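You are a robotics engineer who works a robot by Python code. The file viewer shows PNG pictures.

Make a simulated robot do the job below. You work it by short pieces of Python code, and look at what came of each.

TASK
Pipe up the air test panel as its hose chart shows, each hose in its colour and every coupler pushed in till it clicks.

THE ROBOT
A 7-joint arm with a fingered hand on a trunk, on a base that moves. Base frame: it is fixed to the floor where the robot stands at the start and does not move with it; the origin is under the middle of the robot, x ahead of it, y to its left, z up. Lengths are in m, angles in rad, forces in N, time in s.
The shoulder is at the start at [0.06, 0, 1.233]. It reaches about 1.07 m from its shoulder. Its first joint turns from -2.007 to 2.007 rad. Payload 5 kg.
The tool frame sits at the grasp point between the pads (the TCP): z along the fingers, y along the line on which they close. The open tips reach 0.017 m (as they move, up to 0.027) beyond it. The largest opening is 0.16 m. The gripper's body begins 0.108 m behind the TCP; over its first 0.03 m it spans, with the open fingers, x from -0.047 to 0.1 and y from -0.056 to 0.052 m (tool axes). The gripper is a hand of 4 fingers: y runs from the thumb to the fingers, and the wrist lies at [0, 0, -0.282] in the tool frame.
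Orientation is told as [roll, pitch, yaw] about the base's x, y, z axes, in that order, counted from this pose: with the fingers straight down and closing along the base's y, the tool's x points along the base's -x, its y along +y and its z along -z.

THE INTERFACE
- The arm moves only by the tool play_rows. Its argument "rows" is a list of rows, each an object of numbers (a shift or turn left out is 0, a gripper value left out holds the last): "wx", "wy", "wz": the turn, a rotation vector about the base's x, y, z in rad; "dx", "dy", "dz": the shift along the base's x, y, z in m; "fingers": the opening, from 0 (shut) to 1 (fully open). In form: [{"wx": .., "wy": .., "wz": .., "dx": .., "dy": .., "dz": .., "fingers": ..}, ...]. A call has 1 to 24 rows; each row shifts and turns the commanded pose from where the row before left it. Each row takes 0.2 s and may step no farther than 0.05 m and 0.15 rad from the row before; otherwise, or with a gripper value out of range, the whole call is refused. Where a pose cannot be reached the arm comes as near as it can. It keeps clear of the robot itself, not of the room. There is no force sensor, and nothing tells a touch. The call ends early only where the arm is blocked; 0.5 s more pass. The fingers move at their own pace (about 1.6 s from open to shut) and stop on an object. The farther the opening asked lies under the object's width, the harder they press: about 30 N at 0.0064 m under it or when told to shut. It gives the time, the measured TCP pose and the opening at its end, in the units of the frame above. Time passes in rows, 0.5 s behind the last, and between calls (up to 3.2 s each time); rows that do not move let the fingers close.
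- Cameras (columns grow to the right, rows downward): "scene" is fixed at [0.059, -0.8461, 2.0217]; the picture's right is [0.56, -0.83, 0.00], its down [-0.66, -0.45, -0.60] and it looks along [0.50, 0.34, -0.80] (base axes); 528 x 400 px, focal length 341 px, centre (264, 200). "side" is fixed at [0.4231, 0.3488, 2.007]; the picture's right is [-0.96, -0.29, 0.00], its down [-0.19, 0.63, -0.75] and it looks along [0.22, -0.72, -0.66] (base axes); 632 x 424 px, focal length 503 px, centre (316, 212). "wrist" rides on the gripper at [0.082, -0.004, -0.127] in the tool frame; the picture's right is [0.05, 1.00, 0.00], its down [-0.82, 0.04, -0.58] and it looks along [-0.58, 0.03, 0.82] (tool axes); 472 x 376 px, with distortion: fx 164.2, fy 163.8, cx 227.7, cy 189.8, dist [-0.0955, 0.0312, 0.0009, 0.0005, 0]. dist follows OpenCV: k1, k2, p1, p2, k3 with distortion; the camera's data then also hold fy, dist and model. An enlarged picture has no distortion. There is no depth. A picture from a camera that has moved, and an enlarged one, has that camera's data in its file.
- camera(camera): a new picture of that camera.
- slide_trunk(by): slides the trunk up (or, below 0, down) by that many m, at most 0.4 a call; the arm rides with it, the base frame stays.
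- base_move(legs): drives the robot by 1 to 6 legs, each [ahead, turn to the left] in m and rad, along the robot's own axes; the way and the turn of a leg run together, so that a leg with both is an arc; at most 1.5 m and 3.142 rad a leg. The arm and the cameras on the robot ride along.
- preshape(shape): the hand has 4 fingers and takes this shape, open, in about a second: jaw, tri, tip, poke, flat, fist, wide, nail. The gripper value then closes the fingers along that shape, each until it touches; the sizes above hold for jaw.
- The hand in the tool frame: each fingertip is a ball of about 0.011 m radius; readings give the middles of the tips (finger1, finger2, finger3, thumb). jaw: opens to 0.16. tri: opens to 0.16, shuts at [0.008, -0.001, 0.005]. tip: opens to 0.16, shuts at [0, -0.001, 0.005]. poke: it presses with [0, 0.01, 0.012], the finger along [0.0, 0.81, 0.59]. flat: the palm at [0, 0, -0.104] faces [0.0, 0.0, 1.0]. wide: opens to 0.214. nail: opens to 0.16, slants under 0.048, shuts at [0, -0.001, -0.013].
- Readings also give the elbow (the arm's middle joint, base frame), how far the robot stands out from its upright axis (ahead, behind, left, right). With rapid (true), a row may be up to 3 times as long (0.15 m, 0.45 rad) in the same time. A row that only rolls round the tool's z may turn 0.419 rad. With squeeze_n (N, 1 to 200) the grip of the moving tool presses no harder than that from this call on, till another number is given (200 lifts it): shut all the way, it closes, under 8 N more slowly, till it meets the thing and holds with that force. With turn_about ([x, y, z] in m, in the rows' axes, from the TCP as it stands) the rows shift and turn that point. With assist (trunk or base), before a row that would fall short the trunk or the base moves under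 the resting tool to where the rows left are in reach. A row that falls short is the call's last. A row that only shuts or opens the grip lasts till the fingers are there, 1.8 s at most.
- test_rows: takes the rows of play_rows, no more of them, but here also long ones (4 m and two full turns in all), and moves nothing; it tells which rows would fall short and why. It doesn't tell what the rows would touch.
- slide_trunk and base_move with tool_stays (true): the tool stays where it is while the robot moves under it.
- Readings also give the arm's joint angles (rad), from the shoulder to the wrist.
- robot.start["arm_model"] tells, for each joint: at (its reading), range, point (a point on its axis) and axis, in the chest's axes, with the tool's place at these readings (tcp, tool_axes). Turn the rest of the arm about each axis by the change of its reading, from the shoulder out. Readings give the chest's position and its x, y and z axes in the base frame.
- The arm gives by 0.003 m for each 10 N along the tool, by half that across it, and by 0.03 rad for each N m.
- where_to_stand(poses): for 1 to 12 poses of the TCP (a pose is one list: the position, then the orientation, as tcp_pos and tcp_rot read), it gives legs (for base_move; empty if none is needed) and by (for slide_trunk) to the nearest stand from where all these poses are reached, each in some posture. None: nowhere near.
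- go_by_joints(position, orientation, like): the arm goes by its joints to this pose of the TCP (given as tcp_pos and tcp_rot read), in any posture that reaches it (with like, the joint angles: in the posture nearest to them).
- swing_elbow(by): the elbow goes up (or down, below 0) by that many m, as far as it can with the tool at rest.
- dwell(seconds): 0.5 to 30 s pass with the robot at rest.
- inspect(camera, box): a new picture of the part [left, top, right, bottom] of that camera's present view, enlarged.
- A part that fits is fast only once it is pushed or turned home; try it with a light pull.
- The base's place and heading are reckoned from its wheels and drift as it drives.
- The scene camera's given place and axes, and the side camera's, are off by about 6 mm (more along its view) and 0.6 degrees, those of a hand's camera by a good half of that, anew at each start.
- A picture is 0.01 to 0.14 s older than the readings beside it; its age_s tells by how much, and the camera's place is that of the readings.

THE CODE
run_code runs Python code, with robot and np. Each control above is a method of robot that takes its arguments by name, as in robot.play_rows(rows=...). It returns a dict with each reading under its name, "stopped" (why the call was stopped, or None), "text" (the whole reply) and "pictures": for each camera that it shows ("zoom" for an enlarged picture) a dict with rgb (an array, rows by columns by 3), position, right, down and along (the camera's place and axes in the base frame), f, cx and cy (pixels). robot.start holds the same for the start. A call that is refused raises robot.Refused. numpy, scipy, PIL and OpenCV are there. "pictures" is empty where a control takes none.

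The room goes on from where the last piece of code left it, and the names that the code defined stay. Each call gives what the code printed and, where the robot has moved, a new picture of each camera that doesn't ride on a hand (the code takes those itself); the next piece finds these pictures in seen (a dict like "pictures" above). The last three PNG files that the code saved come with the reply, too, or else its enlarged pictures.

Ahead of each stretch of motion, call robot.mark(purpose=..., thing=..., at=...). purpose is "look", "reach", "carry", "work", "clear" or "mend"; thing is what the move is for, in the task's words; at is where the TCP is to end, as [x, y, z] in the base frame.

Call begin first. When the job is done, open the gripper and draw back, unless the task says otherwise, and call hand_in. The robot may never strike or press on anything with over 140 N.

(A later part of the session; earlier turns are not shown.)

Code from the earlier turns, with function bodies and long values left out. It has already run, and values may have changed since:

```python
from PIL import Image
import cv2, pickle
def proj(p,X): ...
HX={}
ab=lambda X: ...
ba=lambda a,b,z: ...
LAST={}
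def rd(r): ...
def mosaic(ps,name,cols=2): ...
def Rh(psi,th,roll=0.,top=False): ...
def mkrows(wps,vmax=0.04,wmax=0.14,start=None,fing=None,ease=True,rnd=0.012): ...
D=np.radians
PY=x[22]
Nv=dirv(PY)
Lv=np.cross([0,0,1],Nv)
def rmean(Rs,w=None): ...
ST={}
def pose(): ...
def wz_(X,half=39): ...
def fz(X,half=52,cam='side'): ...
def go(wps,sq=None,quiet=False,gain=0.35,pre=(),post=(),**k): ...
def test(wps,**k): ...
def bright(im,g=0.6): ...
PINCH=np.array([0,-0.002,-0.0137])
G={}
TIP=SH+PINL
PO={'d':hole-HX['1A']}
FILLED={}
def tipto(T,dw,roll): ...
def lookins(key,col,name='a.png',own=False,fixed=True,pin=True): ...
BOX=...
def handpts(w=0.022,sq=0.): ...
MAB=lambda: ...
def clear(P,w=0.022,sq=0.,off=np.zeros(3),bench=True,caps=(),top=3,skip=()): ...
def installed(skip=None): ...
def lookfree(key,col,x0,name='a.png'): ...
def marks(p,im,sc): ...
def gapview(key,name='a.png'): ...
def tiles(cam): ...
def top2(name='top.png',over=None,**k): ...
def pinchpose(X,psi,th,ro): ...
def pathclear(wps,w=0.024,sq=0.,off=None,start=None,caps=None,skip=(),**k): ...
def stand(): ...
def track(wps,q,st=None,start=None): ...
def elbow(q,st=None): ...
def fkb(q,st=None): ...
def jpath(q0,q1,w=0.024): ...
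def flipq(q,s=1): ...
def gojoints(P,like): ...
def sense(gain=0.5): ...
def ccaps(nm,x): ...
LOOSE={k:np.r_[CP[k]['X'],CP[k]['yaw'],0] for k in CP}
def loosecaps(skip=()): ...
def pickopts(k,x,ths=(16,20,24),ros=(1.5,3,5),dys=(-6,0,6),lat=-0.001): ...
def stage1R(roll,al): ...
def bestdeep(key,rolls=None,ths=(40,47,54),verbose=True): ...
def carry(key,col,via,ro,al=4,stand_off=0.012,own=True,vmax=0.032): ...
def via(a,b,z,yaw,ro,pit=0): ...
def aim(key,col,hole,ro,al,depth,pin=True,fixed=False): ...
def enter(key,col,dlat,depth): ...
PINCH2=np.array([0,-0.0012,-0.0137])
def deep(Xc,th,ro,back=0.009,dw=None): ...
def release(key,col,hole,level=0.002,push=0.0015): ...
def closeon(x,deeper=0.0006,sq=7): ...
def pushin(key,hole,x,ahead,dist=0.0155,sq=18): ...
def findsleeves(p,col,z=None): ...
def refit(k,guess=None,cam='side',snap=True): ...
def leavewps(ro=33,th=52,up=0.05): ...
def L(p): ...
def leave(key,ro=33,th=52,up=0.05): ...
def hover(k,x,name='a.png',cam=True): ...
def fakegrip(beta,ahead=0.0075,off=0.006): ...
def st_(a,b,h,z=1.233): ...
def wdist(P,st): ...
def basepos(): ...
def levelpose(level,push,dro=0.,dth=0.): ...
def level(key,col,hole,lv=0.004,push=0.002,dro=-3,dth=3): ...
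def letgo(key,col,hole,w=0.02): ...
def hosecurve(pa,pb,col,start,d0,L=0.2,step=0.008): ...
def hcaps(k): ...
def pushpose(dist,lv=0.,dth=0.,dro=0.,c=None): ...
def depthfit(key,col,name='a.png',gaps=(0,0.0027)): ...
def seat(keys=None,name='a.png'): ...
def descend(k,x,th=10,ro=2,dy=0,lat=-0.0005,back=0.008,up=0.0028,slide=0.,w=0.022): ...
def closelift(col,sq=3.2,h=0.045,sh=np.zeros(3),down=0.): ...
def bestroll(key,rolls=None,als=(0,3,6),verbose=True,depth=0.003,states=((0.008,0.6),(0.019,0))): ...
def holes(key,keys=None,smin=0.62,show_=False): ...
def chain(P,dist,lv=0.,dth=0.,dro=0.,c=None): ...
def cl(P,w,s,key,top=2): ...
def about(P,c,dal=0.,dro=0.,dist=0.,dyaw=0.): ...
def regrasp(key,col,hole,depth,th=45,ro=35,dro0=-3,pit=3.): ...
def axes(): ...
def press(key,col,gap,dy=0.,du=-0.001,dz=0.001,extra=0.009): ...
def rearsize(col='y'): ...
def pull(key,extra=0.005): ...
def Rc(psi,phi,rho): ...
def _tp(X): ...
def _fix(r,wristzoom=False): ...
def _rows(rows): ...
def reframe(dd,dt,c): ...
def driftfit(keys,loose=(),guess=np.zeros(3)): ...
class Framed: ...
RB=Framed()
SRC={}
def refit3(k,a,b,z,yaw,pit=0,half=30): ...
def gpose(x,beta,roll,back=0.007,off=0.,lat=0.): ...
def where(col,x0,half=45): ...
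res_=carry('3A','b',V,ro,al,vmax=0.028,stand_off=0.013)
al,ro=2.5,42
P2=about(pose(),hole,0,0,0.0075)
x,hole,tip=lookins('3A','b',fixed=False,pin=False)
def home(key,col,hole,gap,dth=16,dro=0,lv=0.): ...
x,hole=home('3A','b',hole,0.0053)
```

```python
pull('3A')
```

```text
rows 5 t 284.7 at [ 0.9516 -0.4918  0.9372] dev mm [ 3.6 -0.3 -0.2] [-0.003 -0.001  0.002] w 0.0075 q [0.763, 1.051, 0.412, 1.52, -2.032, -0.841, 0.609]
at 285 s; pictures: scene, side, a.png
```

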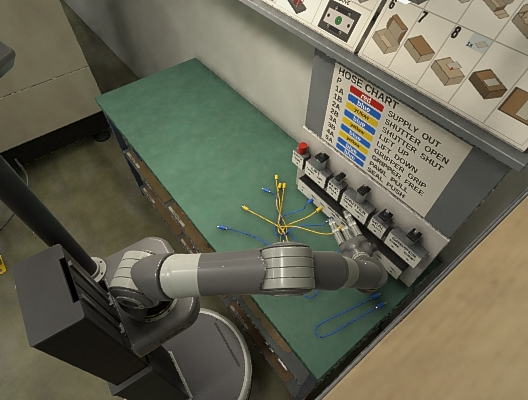

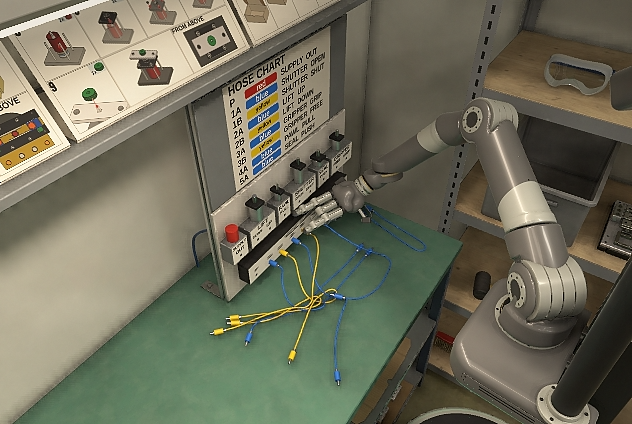

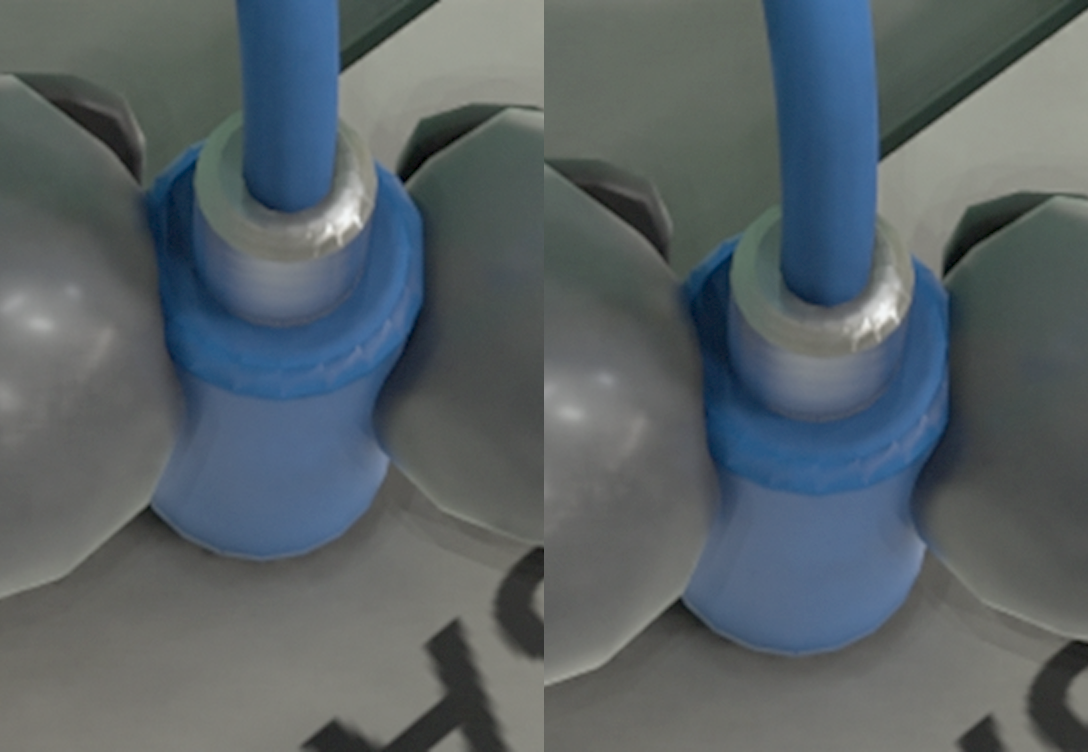

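```python
FILLED['3A']='b';LOOSE.pop('B3a',None);PO['d']=ba(0.0007,0,-0.002)
def leave(key,nxt,dro=-5,dth=3,up=0.05,fing=0.022,thing=None,at=None,**k):
    """open while easing back, then on through nxt"""
    RB.mark(purpose='clear',thing='coupler in socket '+key,at=L(pose()[0]-0.07*Nv+[0,0,up]))
    hole=HX[key]+PO['d'];P0=chain(pose(),0.001,0,dth,dro,hole);P1=chain(P0,-0.022,0.005,0,dro*0.6,hole)
    p,R=P1;Rl=rmean([R,Rh(PY,D(30),0)]);P2=(p+R@PINCH-0.05*Nv+[0,0,up]-Rl@PINCH,Rl)
    print(cl(P0,0.021,0,key));pathclear([P1,P2]+list(nxt),w=0.021,start=P0,caps=installed(key));r=test([P0,P1,P2]+list(nxt),**k)
    if 'every row' not in r['text']: return False
    rows,_=mkrows([P0+(0.002,)],start=pose(),fing=0.021,wmax=0.035,ease=False);ST['cmd']=P0
    rd(RB.play_rows(rows=rows+[{}],squeeze_n=30))
    if thing: RB.mark(purpose='reach',thing=thing,at=L(at))
    return go([P1+(0.011,),P2]+list(nxt),fing=fing,post=[{}],**k)
def cagepose(X,yaw,th,ro,z): return pinchpose(np.r_[X[:2],z],yaw,th,ro)
Xh=ba(0.944,-0.139,0)
for yaw in(10,20,30,40):
    print(yaw,[(th,cl(cagepose(Xh,yaw,th,2,0.8765),0.012,0,None,1)[0] if 0 else [(float(a),b,c) for a,b,c in clear(cagepose(Xh,yaw,th,2,0.8765),0.012,0,caps=installed(),skip=('thumb','finger','rear','front'),top=1)][0]) for th in(10,18,26)])
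```

```text
10 [(10, (1.8, 'palm', 'terminal')), (18, (8.9, 'palm', 'terminal')), (26, (19.7, 'thumb', 'terminal'))]
20 [(10, (-1.4, 'thumb', 'terminal')), (18, (4.6, 'palm', 'terminal')), (26, (12.1, 'thumb', 'terminal'))]
30 [(10, (-8.6, 'thumb', 'terminal')), (18, (-2.9, 'thumb', 'terminal')), (26, (3.0, 'thumb', 'terminal'))]
40 [(10, (-8.3, 'thumb', 'terminal')), (18, (-11.0, 'thumb', 'terminal')), (26, (-4.4, 'thumb', 'terminal'))]
at 285 s; pictures: none, as the robot has not moved
```

```python
Xh=ba(0.9415,-0.140,0);hv=cagepose(Xh-0.008*Nv,12,19,4,0.925)
ok=leave('3A',[pinchpose(ba(0.87,-0.30,1.03),6,24,8),pinchpose(ba(0.90,-0.16,0.98),11,20,5),hv+(0.025,)],thing='yellow hose for 3B, to draw it out of the others',at=cagepose(Xh,12,17,4,0.8765)[0],fing=0.016)
if ok:
    seat(['3A'],'b.png');q=wz_(np.r_[Xh[:2],0.868],50);im=bright(q['rgb'],.6)
    for da in(-0.01,0,0.01):
        for db in(-0.01,0,0.01): u,v=proj(q,np.r_[Xh[:2],0.867]+da*Nv+db*Lv);cv2.circle(im,(int(u),int(v)),2,(255,0,0),-1)
    Image.fromarray(cv2.resize(im,None,fx=2,fy=2)).save('a.png')
```

```text
[(3.3, 'front', 'shutter'), (9.6, 'thumb', 'terminal')]
clear 65 [(6.2, 0, 'front', 'shutter'), (10.5, 64, 'thumb', 'terminal'), (16.7, 0, 'front', 'pawl'), (16.9, 64, 'palm', 'supply')]
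17 rows: every row is in reach
rows 19 t 290.2 at [ 0.9373 -0.1361  0.9128] dev mm [0.1 0.5 1.8] [ 0.005 -0.001  0.   ] w 0.0157 q [-0.534, 0.843, -0.239, 1.66, -2.417, -0.431, 1.255]
3A [(0.4, 76, 0.25), (0.4, 76, 0.25), None]
at 290 s; pictures: scene, side, b.png, a.png
```

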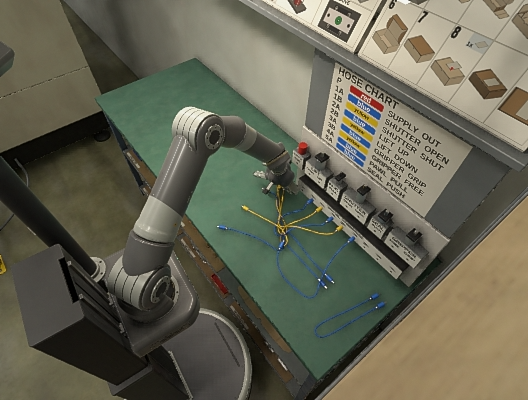

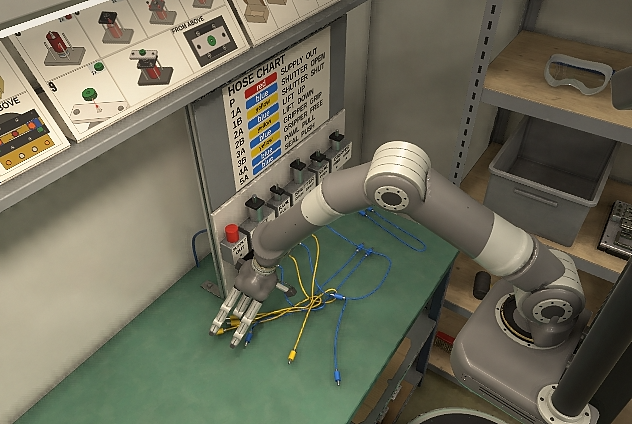

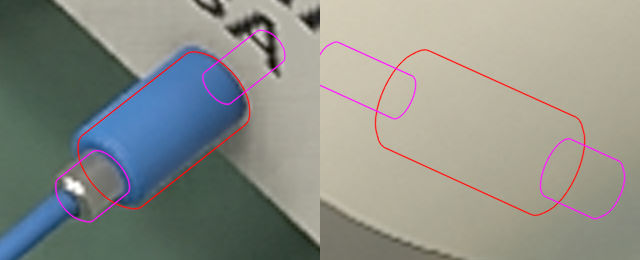

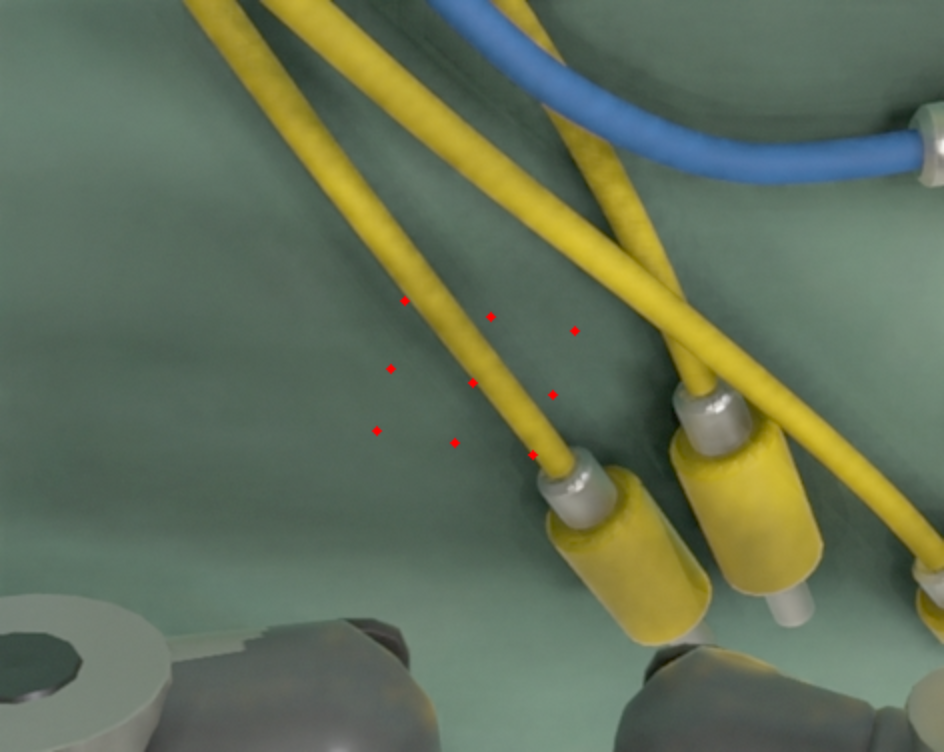

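```python
from PIL import Image
for c in ['scene','side','wrist']:
    r=RB.camera(camera=c);im=r['pictures'][c]['rgb'];Image.fromarray(cv2.resize(im,None,fx=2,fy=2,interpolation=cv2.INTER_CUBIC)).save(c+'.png')
print(r['text'])
```

```text
taken
at 290 s; pictures: scene.png, side.png, wrist.png
```

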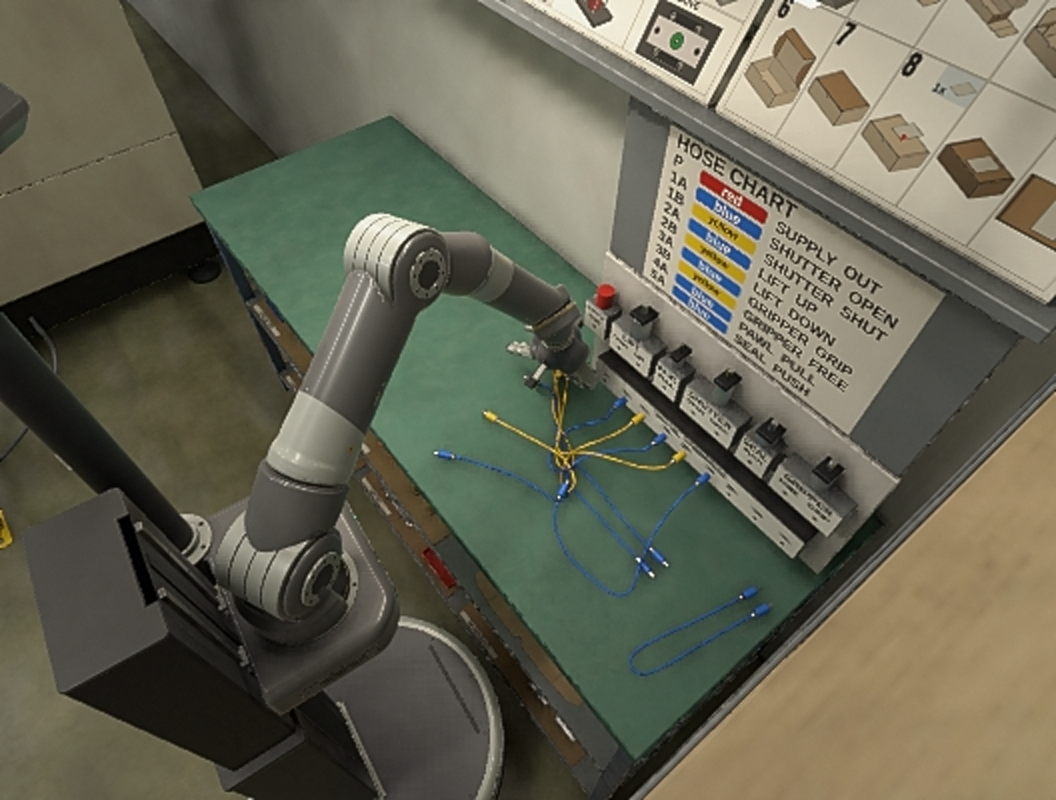

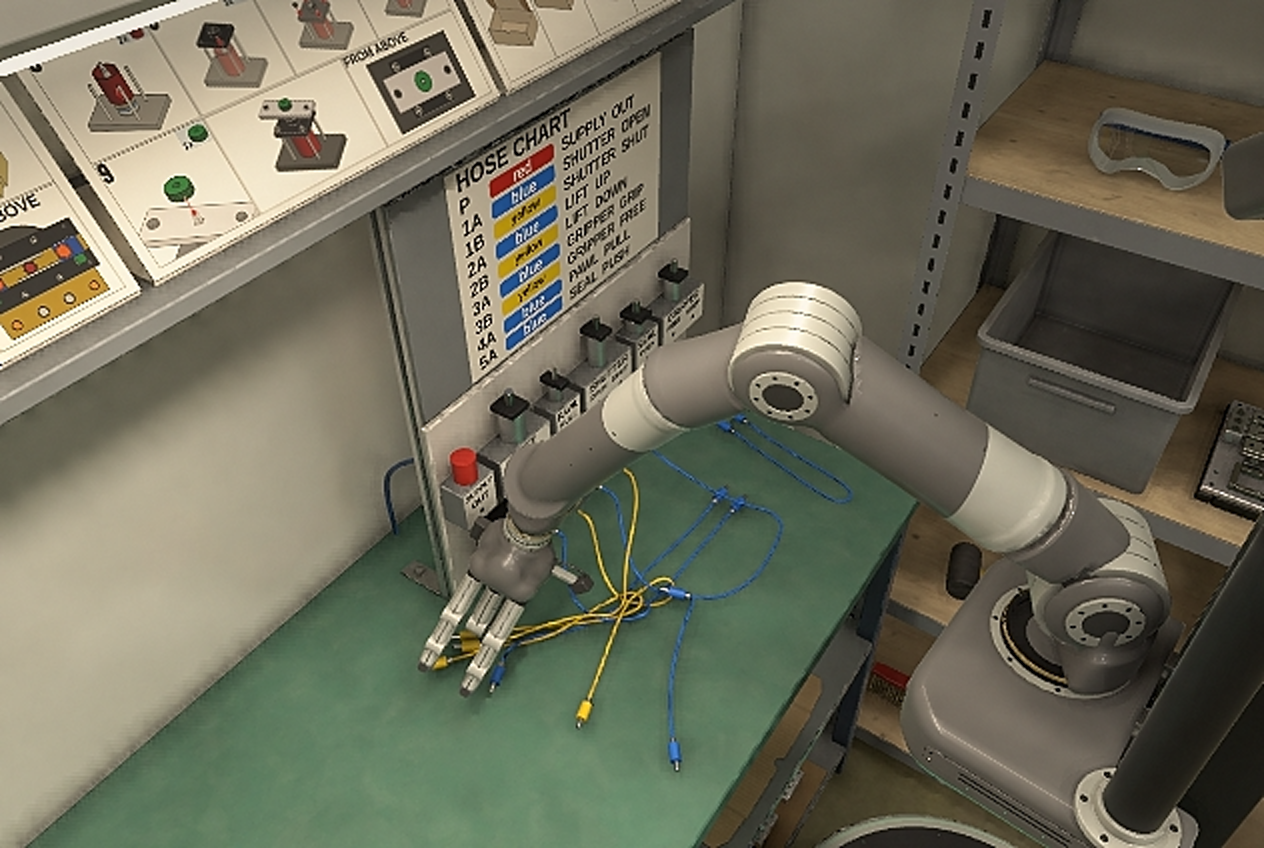

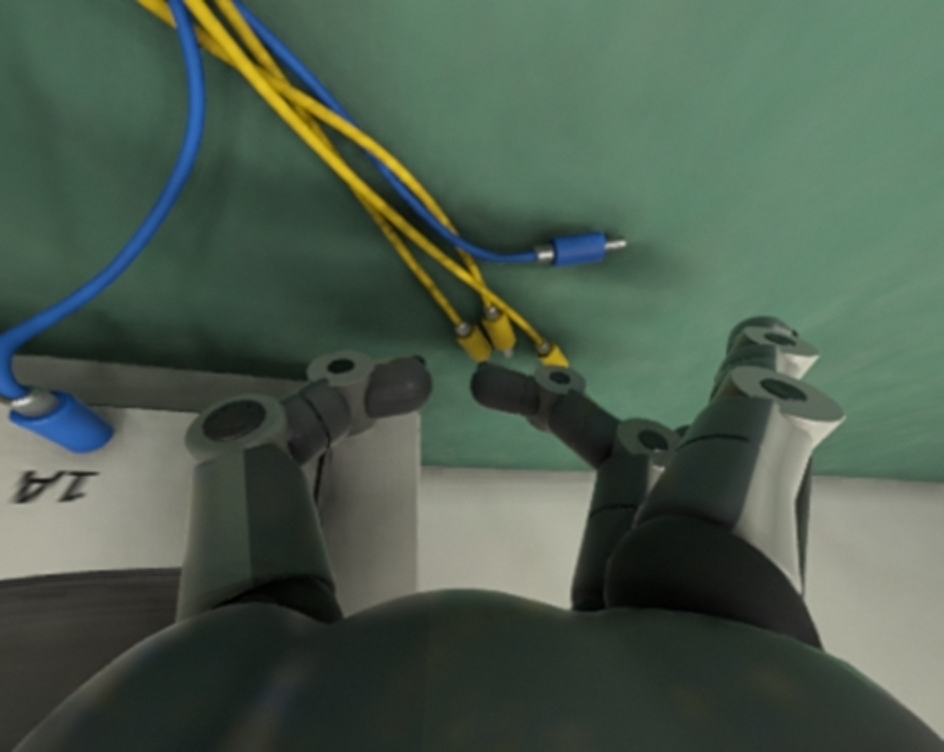

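```python
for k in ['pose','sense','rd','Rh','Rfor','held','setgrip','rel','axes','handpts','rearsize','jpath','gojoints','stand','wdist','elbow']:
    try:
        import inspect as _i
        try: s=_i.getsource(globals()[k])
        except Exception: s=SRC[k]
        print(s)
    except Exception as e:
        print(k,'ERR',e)
print(PINCH,PINCH2,TIP,G,BOX,PY,Nv,Lv)
print(LOOSE, FILLED)
print(ab(pose()[0]),LAST)
```

```text
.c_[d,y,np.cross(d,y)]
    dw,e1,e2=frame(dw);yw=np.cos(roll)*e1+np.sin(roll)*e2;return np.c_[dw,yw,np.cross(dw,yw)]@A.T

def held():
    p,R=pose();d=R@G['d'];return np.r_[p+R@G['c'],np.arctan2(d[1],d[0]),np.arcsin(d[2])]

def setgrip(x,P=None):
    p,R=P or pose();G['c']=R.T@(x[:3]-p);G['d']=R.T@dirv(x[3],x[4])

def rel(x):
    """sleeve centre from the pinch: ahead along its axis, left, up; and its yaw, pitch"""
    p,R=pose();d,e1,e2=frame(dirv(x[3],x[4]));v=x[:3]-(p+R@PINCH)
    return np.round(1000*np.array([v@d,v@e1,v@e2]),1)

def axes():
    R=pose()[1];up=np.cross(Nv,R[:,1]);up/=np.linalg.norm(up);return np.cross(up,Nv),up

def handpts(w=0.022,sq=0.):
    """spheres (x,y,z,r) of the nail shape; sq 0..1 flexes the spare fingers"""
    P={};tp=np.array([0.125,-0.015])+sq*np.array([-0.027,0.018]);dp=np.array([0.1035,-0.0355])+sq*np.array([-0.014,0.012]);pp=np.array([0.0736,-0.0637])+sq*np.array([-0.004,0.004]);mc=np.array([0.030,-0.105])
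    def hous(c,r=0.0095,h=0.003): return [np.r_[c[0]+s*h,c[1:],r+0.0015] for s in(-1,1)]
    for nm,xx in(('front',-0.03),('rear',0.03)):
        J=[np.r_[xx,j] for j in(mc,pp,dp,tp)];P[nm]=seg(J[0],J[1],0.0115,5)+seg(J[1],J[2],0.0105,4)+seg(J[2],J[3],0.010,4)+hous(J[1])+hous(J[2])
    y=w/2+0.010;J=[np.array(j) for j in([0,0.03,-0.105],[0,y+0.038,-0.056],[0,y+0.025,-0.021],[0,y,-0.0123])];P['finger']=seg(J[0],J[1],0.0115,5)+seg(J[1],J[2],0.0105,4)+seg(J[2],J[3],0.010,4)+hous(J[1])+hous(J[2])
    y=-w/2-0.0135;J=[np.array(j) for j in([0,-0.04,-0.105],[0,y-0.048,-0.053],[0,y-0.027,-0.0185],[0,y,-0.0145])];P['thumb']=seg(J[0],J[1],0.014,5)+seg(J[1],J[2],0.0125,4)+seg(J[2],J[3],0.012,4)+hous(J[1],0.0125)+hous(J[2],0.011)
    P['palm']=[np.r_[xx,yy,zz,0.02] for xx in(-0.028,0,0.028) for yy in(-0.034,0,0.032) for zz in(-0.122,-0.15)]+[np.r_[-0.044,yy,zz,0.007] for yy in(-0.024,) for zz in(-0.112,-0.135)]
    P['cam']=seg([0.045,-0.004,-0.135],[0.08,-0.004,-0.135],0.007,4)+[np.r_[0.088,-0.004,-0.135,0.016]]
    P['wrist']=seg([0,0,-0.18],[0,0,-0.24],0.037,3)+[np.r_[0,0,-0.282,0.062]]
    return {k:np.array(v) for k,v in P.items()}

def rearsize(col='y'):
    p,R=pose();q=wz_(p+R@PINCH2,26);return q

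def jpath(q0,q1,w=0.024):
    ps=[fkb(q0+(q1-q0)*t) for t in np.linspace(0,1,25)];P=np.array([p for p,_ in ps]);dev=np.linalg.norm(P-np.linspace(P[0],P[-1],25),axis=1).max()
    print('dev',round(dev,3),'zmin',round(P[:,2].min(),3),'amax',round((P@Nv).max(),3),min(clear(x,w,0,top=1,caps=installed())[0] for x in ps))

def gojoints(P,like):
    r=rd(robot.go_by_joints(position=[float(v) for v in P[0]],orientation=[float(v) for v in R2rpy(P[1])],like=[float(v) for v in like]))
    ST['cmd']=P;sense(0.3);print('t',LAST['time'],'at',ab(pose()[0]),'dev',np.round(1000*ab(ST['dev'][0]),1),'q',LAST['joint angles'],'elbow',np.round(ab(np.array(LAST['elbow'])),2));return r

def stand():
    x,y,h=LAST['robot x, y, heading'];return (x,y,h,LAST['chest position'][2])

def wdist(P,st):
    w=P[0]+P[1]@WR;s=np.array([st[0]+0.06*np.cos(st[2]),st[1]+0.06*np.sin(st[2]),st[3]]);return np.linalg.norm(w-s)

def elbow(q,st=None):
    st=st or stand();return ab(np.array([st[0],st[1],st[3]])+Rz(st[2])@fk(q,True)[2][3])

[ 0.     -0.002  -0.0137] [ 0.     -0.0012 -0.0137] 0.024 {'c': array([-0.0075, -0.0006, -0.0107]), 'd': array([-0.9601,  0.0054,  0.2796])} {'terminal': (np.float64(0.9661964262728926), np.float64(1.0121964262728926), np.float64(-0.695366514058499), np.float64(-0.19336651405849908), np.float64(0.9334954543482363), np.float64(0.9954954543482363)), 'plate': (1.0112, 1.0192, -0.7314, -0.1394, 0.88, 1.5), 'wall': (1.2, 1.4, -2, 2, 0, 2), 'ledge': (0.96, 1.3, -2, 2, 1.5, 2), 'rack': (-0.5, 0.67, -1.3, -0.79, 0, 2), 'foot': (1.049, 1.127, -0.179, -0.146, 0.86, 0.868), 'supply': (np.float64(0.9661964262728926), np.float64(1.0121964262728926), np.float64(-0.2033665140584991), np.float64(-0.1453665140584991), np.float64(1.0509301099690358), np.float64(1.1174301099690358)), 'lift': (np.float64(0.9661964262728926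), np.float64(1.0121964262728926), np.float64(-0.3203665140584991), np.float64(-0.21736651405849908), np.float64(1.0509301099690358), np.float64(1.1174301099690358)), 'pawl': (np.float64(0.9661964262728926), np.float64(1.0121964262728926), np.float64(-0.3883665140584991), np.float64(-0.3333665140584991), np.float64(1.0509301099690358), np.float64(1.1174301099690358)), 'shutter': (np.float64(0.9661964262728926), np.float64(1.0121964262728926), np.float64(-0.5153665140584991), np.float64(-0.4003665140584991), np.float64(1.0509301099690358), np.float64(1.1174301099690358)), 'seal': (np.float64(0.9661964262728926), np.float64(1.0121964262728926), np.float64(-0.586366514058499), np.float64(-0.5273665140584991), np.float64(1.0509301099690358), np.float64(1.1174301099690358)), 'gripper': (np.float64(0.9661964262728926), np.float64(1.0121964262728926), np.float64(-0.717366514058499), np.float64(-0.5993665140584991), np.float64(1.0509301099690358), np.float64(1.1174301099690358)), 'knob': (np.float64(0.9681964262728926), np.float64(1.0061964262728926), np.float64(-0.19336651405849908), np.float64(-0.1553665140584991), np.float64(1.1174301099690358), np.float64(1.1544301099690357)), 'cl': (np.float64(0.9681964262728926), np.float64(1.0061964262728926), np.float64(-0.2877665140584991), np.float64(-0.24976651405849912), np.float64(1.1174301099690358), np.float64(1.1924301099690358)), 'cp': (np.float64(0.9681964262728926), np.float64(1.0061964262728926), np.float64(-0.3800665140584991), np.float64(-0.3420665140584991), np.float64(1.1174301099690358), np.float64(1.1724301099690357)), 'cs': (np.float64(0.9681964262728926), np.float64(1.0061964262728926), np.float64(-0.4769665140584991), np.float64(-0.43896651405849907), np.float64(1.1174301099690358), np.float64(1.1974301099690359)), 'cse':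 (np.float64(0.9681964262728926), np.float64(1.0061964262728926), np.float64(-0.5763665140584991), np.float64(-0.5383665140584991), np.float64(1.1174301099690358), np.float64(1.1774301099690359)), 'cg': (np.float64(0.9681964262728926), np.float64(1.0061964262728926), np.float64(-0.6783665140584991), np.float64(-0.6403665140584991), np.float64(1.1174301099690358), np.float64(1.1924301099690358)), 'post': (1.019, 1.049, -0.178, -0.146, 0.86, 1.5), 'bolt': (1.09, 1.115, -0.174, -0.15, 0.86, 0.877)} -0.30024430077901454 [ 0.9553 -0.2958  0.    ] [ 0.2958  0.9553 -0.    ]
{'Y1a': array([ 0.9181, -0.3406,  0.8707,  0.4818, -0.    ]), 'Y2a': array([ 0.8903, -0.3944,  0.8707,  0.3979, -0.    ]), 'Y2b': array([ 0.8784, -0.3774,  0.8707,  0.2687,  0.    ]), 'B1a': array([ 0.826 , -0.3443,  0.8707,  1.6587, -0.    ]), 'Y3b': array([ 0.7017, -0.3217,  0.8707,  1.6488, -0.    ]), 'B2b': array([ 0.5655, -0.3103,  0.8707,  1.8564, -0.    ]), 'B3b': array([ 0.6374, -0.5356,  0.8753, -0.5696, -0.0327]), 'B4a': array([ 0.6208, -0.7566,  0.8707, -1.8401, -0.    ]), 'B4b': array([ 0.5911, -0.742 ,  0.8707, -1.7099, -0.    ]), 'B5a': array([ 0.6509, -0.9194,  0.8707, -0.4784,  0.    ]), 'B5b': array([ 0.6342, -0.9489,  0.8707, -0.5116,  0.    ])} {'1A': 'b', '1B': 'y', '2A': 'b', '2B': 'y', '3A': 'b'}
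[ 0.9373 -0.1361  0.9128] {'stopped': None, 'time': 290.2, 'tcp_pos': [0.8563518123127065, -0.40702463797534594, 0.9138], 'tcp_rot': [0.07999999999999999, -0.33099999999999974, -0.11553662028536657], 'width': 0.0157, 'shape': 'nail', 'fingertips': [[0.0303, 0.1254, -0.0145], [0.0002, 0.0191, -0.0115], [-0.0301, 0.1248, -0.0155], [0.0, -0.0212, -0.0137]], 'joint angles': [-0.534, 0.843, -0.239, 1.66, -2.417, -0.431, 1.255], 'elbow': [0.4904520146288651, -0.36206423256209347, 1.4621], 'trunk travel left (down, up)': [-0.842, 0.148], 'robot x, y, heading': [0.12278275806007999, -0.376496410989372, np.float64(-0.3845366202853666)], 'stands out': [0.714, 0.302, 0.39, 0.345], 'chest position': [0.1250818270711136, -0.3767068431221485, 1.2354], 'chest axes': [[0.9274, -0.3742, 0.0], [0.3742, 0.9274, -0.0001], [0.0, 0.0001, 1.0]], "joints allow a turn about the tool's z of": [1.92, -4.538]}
at 290 s; pictures: none, as the robot has not moved
```

```python
X=ba(0.80,-0.27,0.87)
a=fz(X,52);b=fz(X,44,'scene')
Image.fromarray(cv2.resize(bright(a['rgb'],.8),None,fx=2,fy=2,interpolation=cv2.INTER_CUBIC)).save('a.png')
Image.fromarray(cv2.resize(bright(b['rgb'],.8),None,fx=2,fy=2,interpolation=cv2.INTER_CUBIC)).save('b.png')
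q=wz_(X,60);Image.fromarray(cv2.resize(bright(q['rgb'],.7),None,fx=2,fy=2,interpolation=cv2.INTER_CUBIC)).save('c.png')
print(ab(Xh))
```

```text
[ 0.9415 -0.14    0.    ]
at 290 s; pictures: a.png, b.png, c.png
```

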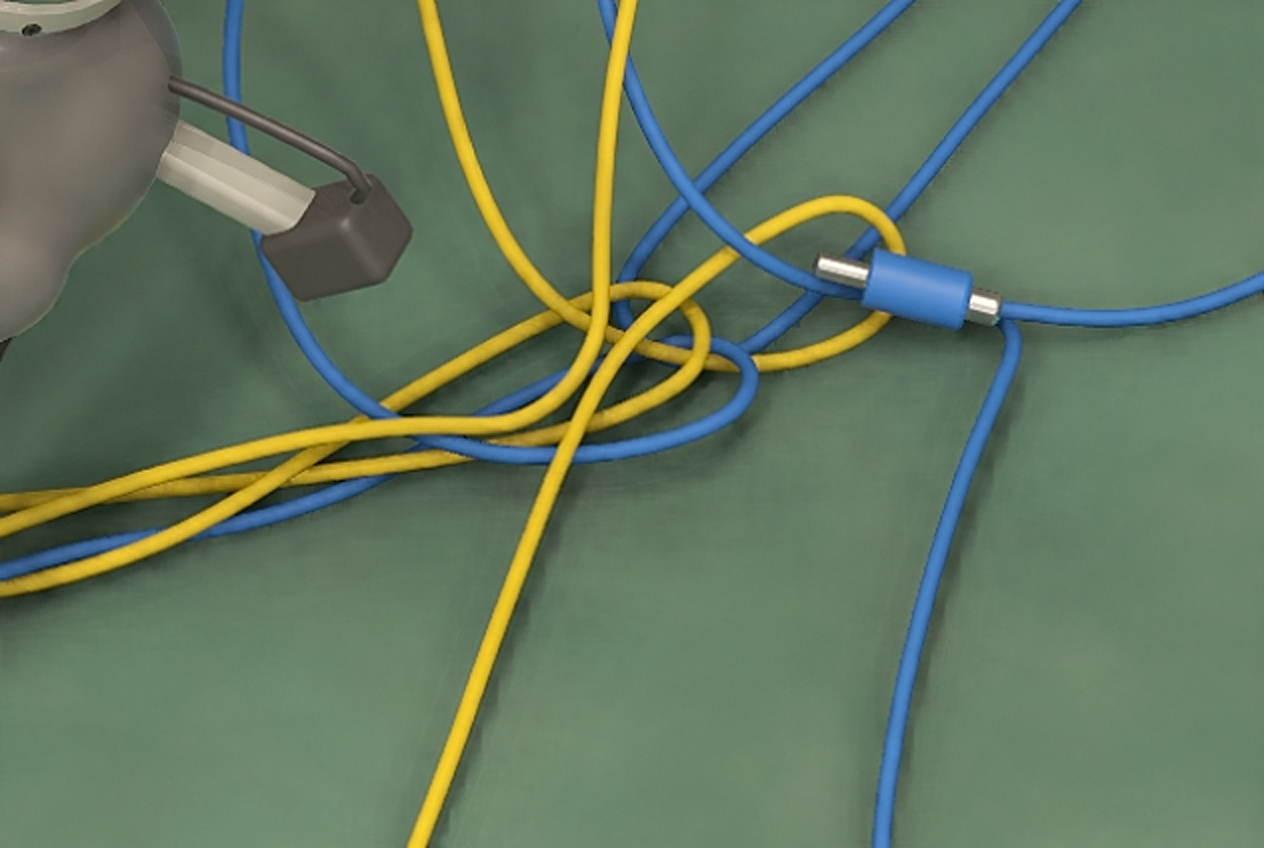

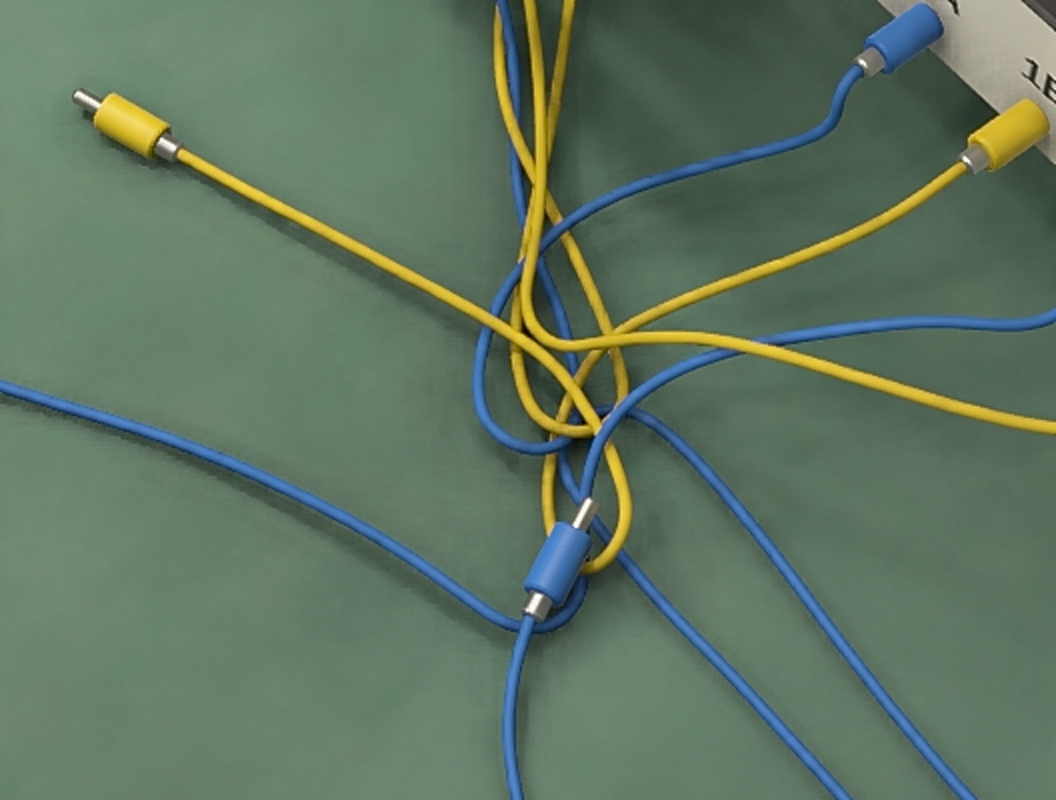

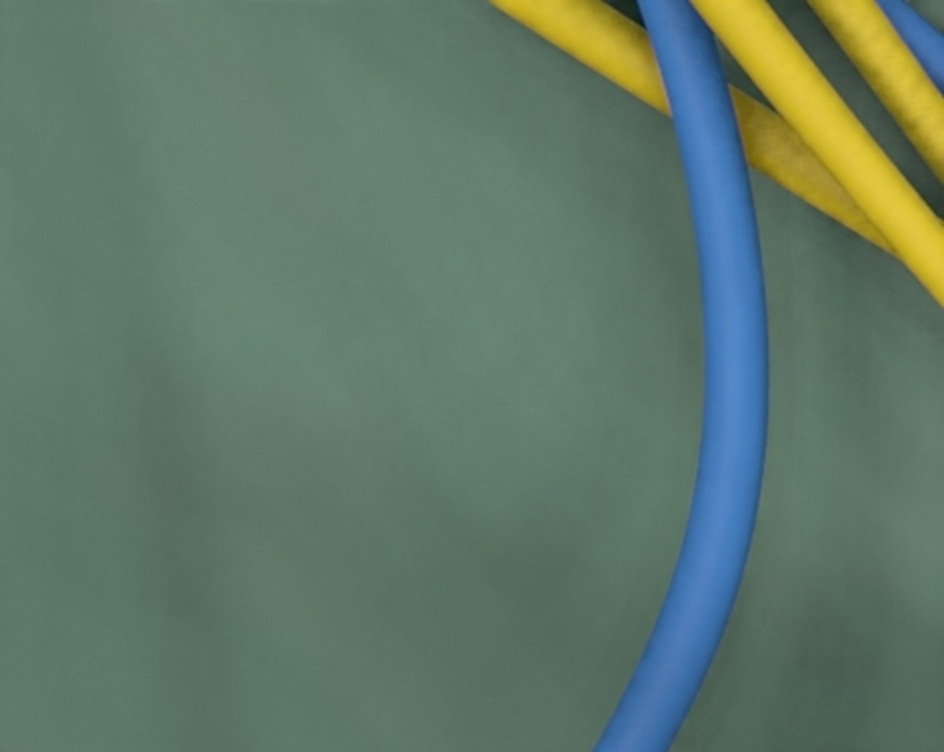

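```python
Xh2=Xh+0.001*Lv
P=cagepose(Xh2,12,17,4,0.8745)
print(cl(P,0.016,0,None,3))
go([cagepose(Xh2-0.002*Nv,12,17.5,4,0.888)+(0.018,),P+(0.006,)],gain=0,post=[{}])
p,R=pose();q=wz_(p+R@PINCH,50)
Image.fromarray(cv2.resize(bright(q['rgb'],.6),None,fx=2,fy=2,interpolation=cv2.INTER_CUBIC)).save('a.png');print(LAST['fingertips'])
```

```text
[(0.4, 'thumb', 'bench'), (3.1, 'finger', 'bench'), (4.3, 'rear', 'bench')]
rows 7 t 291.8 at [ 0.9448 -0.1353  0.8616] dev mm [ 0.7 -2.   0.2] [-0.001 -0.003 -0.001] w 0.0157 q [-0.506, 0.96, -0.211, 1.573, -2.431, -0.426, 1.267]
[[0.0303, 0.1254, -0.0145], [-0.0005, 0.0183, -0.0117], [-0.0301, 0.1248, -0.0155], [0.0003, -0.0197, -0.0142]]
at 292 s; pictures: scene, side, a.png
```

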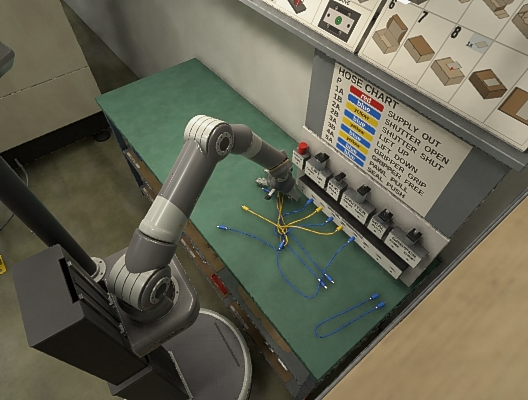

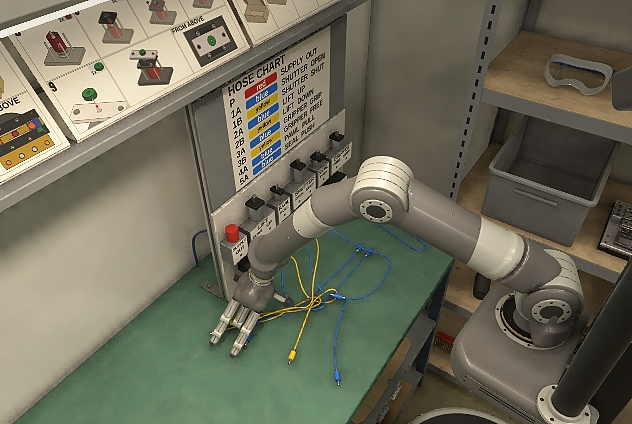

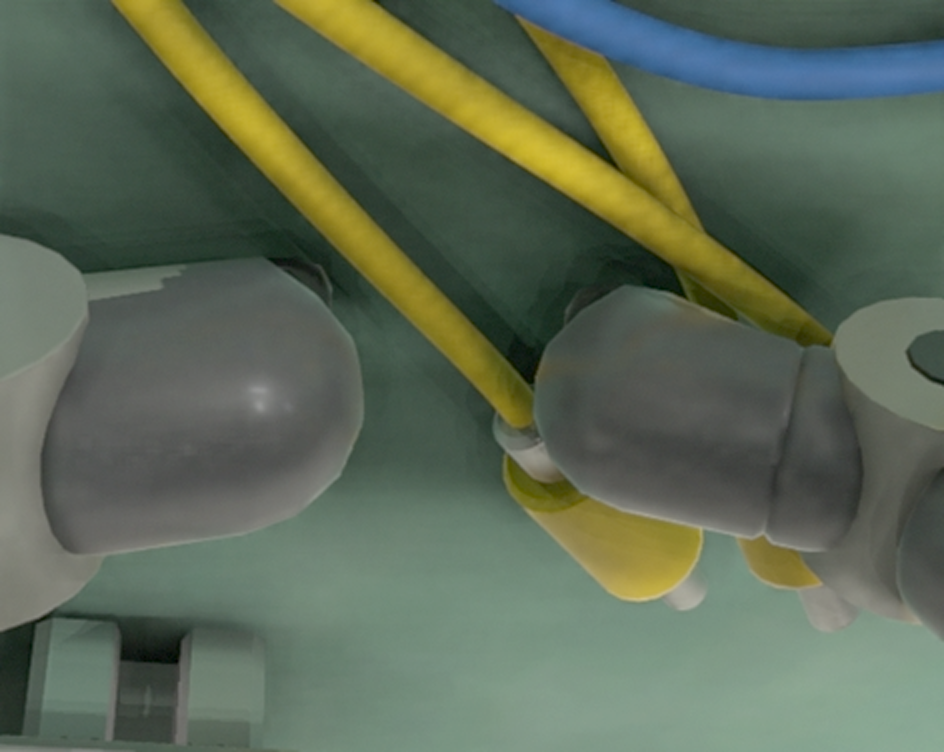

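```python
p,R=pose()
rd(RB.play_rows(rows=[dict(fingers=0.0)],squeeze_n=8))
RB.mark(purpose='carry',thing='yellow hose, out of the pile',at=L(pinchpose(ba(0.86,0.03,1.40),50,35,0)[0]))
go([(p+[0,0,0.016],R,0.008),(p+[0,0,0.04]-0.005*Nv+0.006*Lv,R,0.012)],sq=22,gain=0.2)
p,R=pose();q=wz_(p+R@PINCH,50)
Image.fromarray(cv2.resize(bright(q['rgb'],.6),None,fx=2,fy=2,interpolation=cv2.INTER_CUBIC)).save('a.png');print(LAST['fingertips'])
```

```text
rows 6 t 294.9 at [ 0.9398 -0.1293  0.9013] dev mm [-0.1  0.3 -1.3] [ 0.001 -0.003 -0.001] w 0.0001 q [-0.557, 0.885, -0.26, 1.607, -2.424, -0.482, 1.312]
[[0.0298, 0.0952, 0.0038], [-0.0003, 0.0078, -0.0109], [-0.0296, 0.0947, 0.0056], [-0.0001, -0.0108, -0.0125]]
at 295 s; pictures: scene, side, a.png
```

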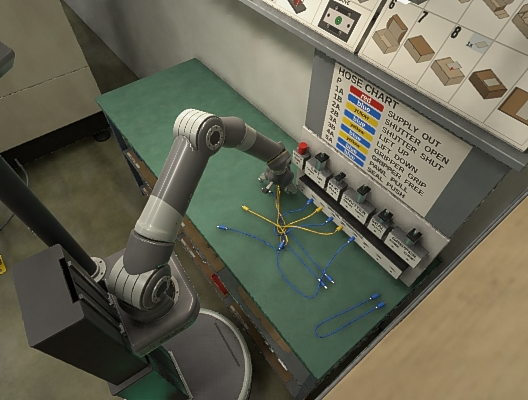

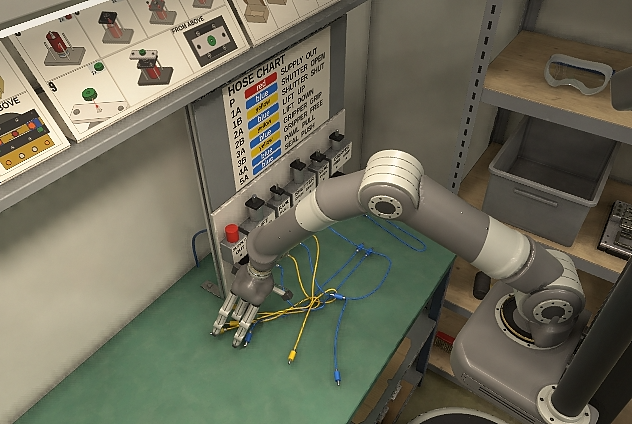

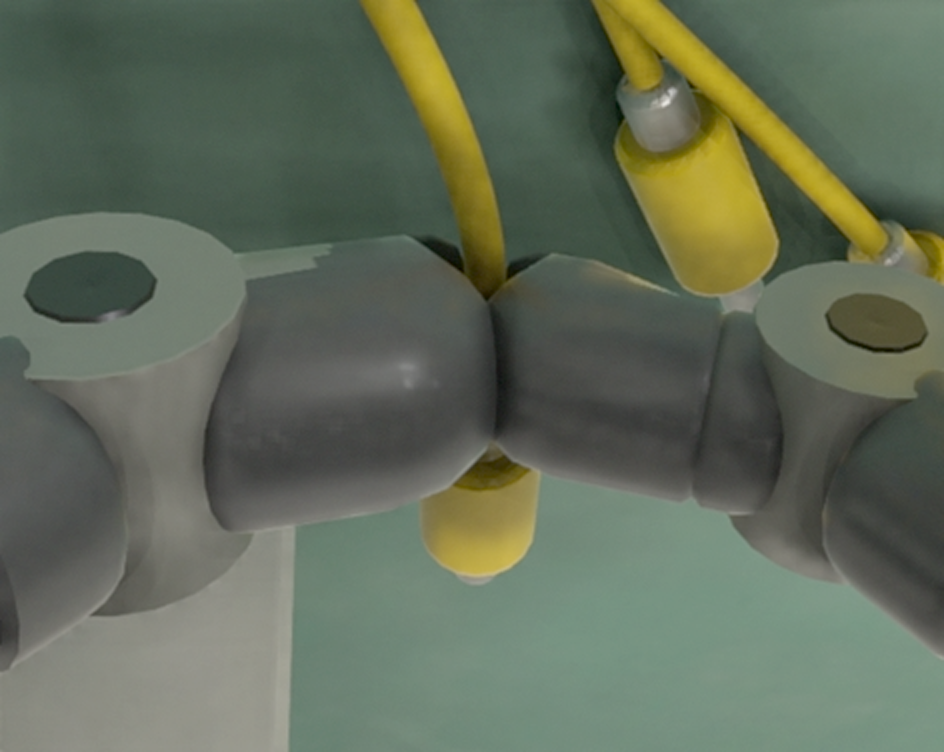

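```python
wps=[pinchpose(ba(0.93,-0.10,0.96),25,22,2),pinchpose(ba(0.91,0.0,1.05),50,33,0)]
pathclear(wps,w=0.001,sq=1);r=test(wps+[pinchpose(ba(0.88,0.05,1.2),50,38,0),pinchpose(ba(0.85,0.0,1.40),45,40,0)],vmax=0.03)
if 'every row' in r['text']:
    go(wps,vmax=0.022)
    X=ba(0.83,-0.2,0.9);a=fz(X,100);b=fz(X,70,'scene')
    mosaic([bright(a['rgb'],.8)[:400],bright(b['rgb'],.8)],'a.png',2) if False else Image.fromarray(np.hstack([bright(a['rgb'],.8)[:400],bright(b['rgb'],.8)])).save('a.png')
```

```text
clear 25 [(10.9, 2, 'palm', 'supply'), (11.4, 0, 'thumb', 'terminal'), (24.3, 12, 'thumb', 'supply'), (30.6, 0, 'rear', 'bench')]
21 rows: every row is in reach
rows 11 t 298.5 at [0.9133 0.0071 1.0386] dev mm [0.2 0.4 0.3] [ 0.003  0.001 -0.003] w 0.0001 q [-0.396, 0.634, 0.113, 1.717, -2.426, -0.389, 0.644]
at 299 s; pictures: scene, side, a.png
```

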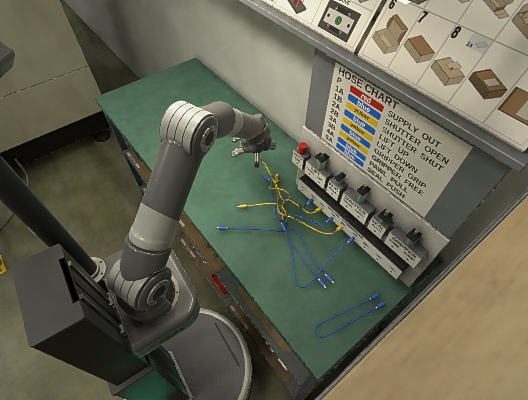

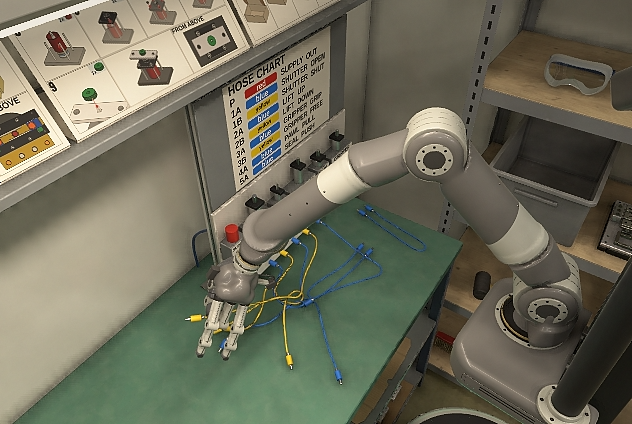

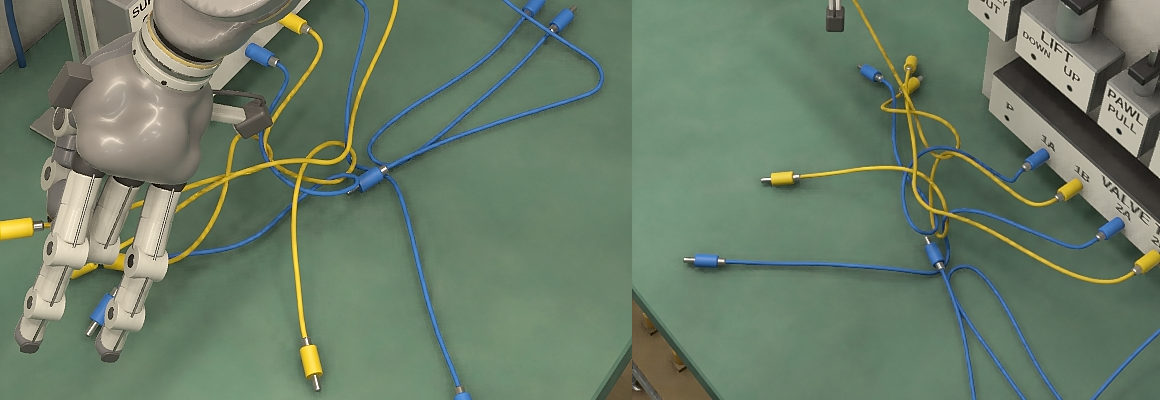

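```python
def look2(X,hs=60,hc=48,name='a.png'):
    a=fz(X,hs);b=fz(X,hc,'scene')
    Image.fromarray(cv2.resize(bright(a['rgb'],.8),None,fx=2,fy=2,interpolation=cv2.INTER_CUBIC)).save('a.png')
    Image.fromarray(cv2.resize(bright(b['rgb'],.8),None,fx=2,fy=2,interpolation=cv2.INTER_CUBIC)).save('b.png')
look2(ba(0.85,-0.22,0.9))
r=RB.camera(camera='wrist');Image.fromarray(cv2.resize(bright(r['pictures']['wrist']['rgb'],.7),None,fx=2,fy=2,interpolation=cv2.INTER_CUBIC)).save('c.png')
```

```text
at 299 s; pictures: a.png, b.png, c.png
```

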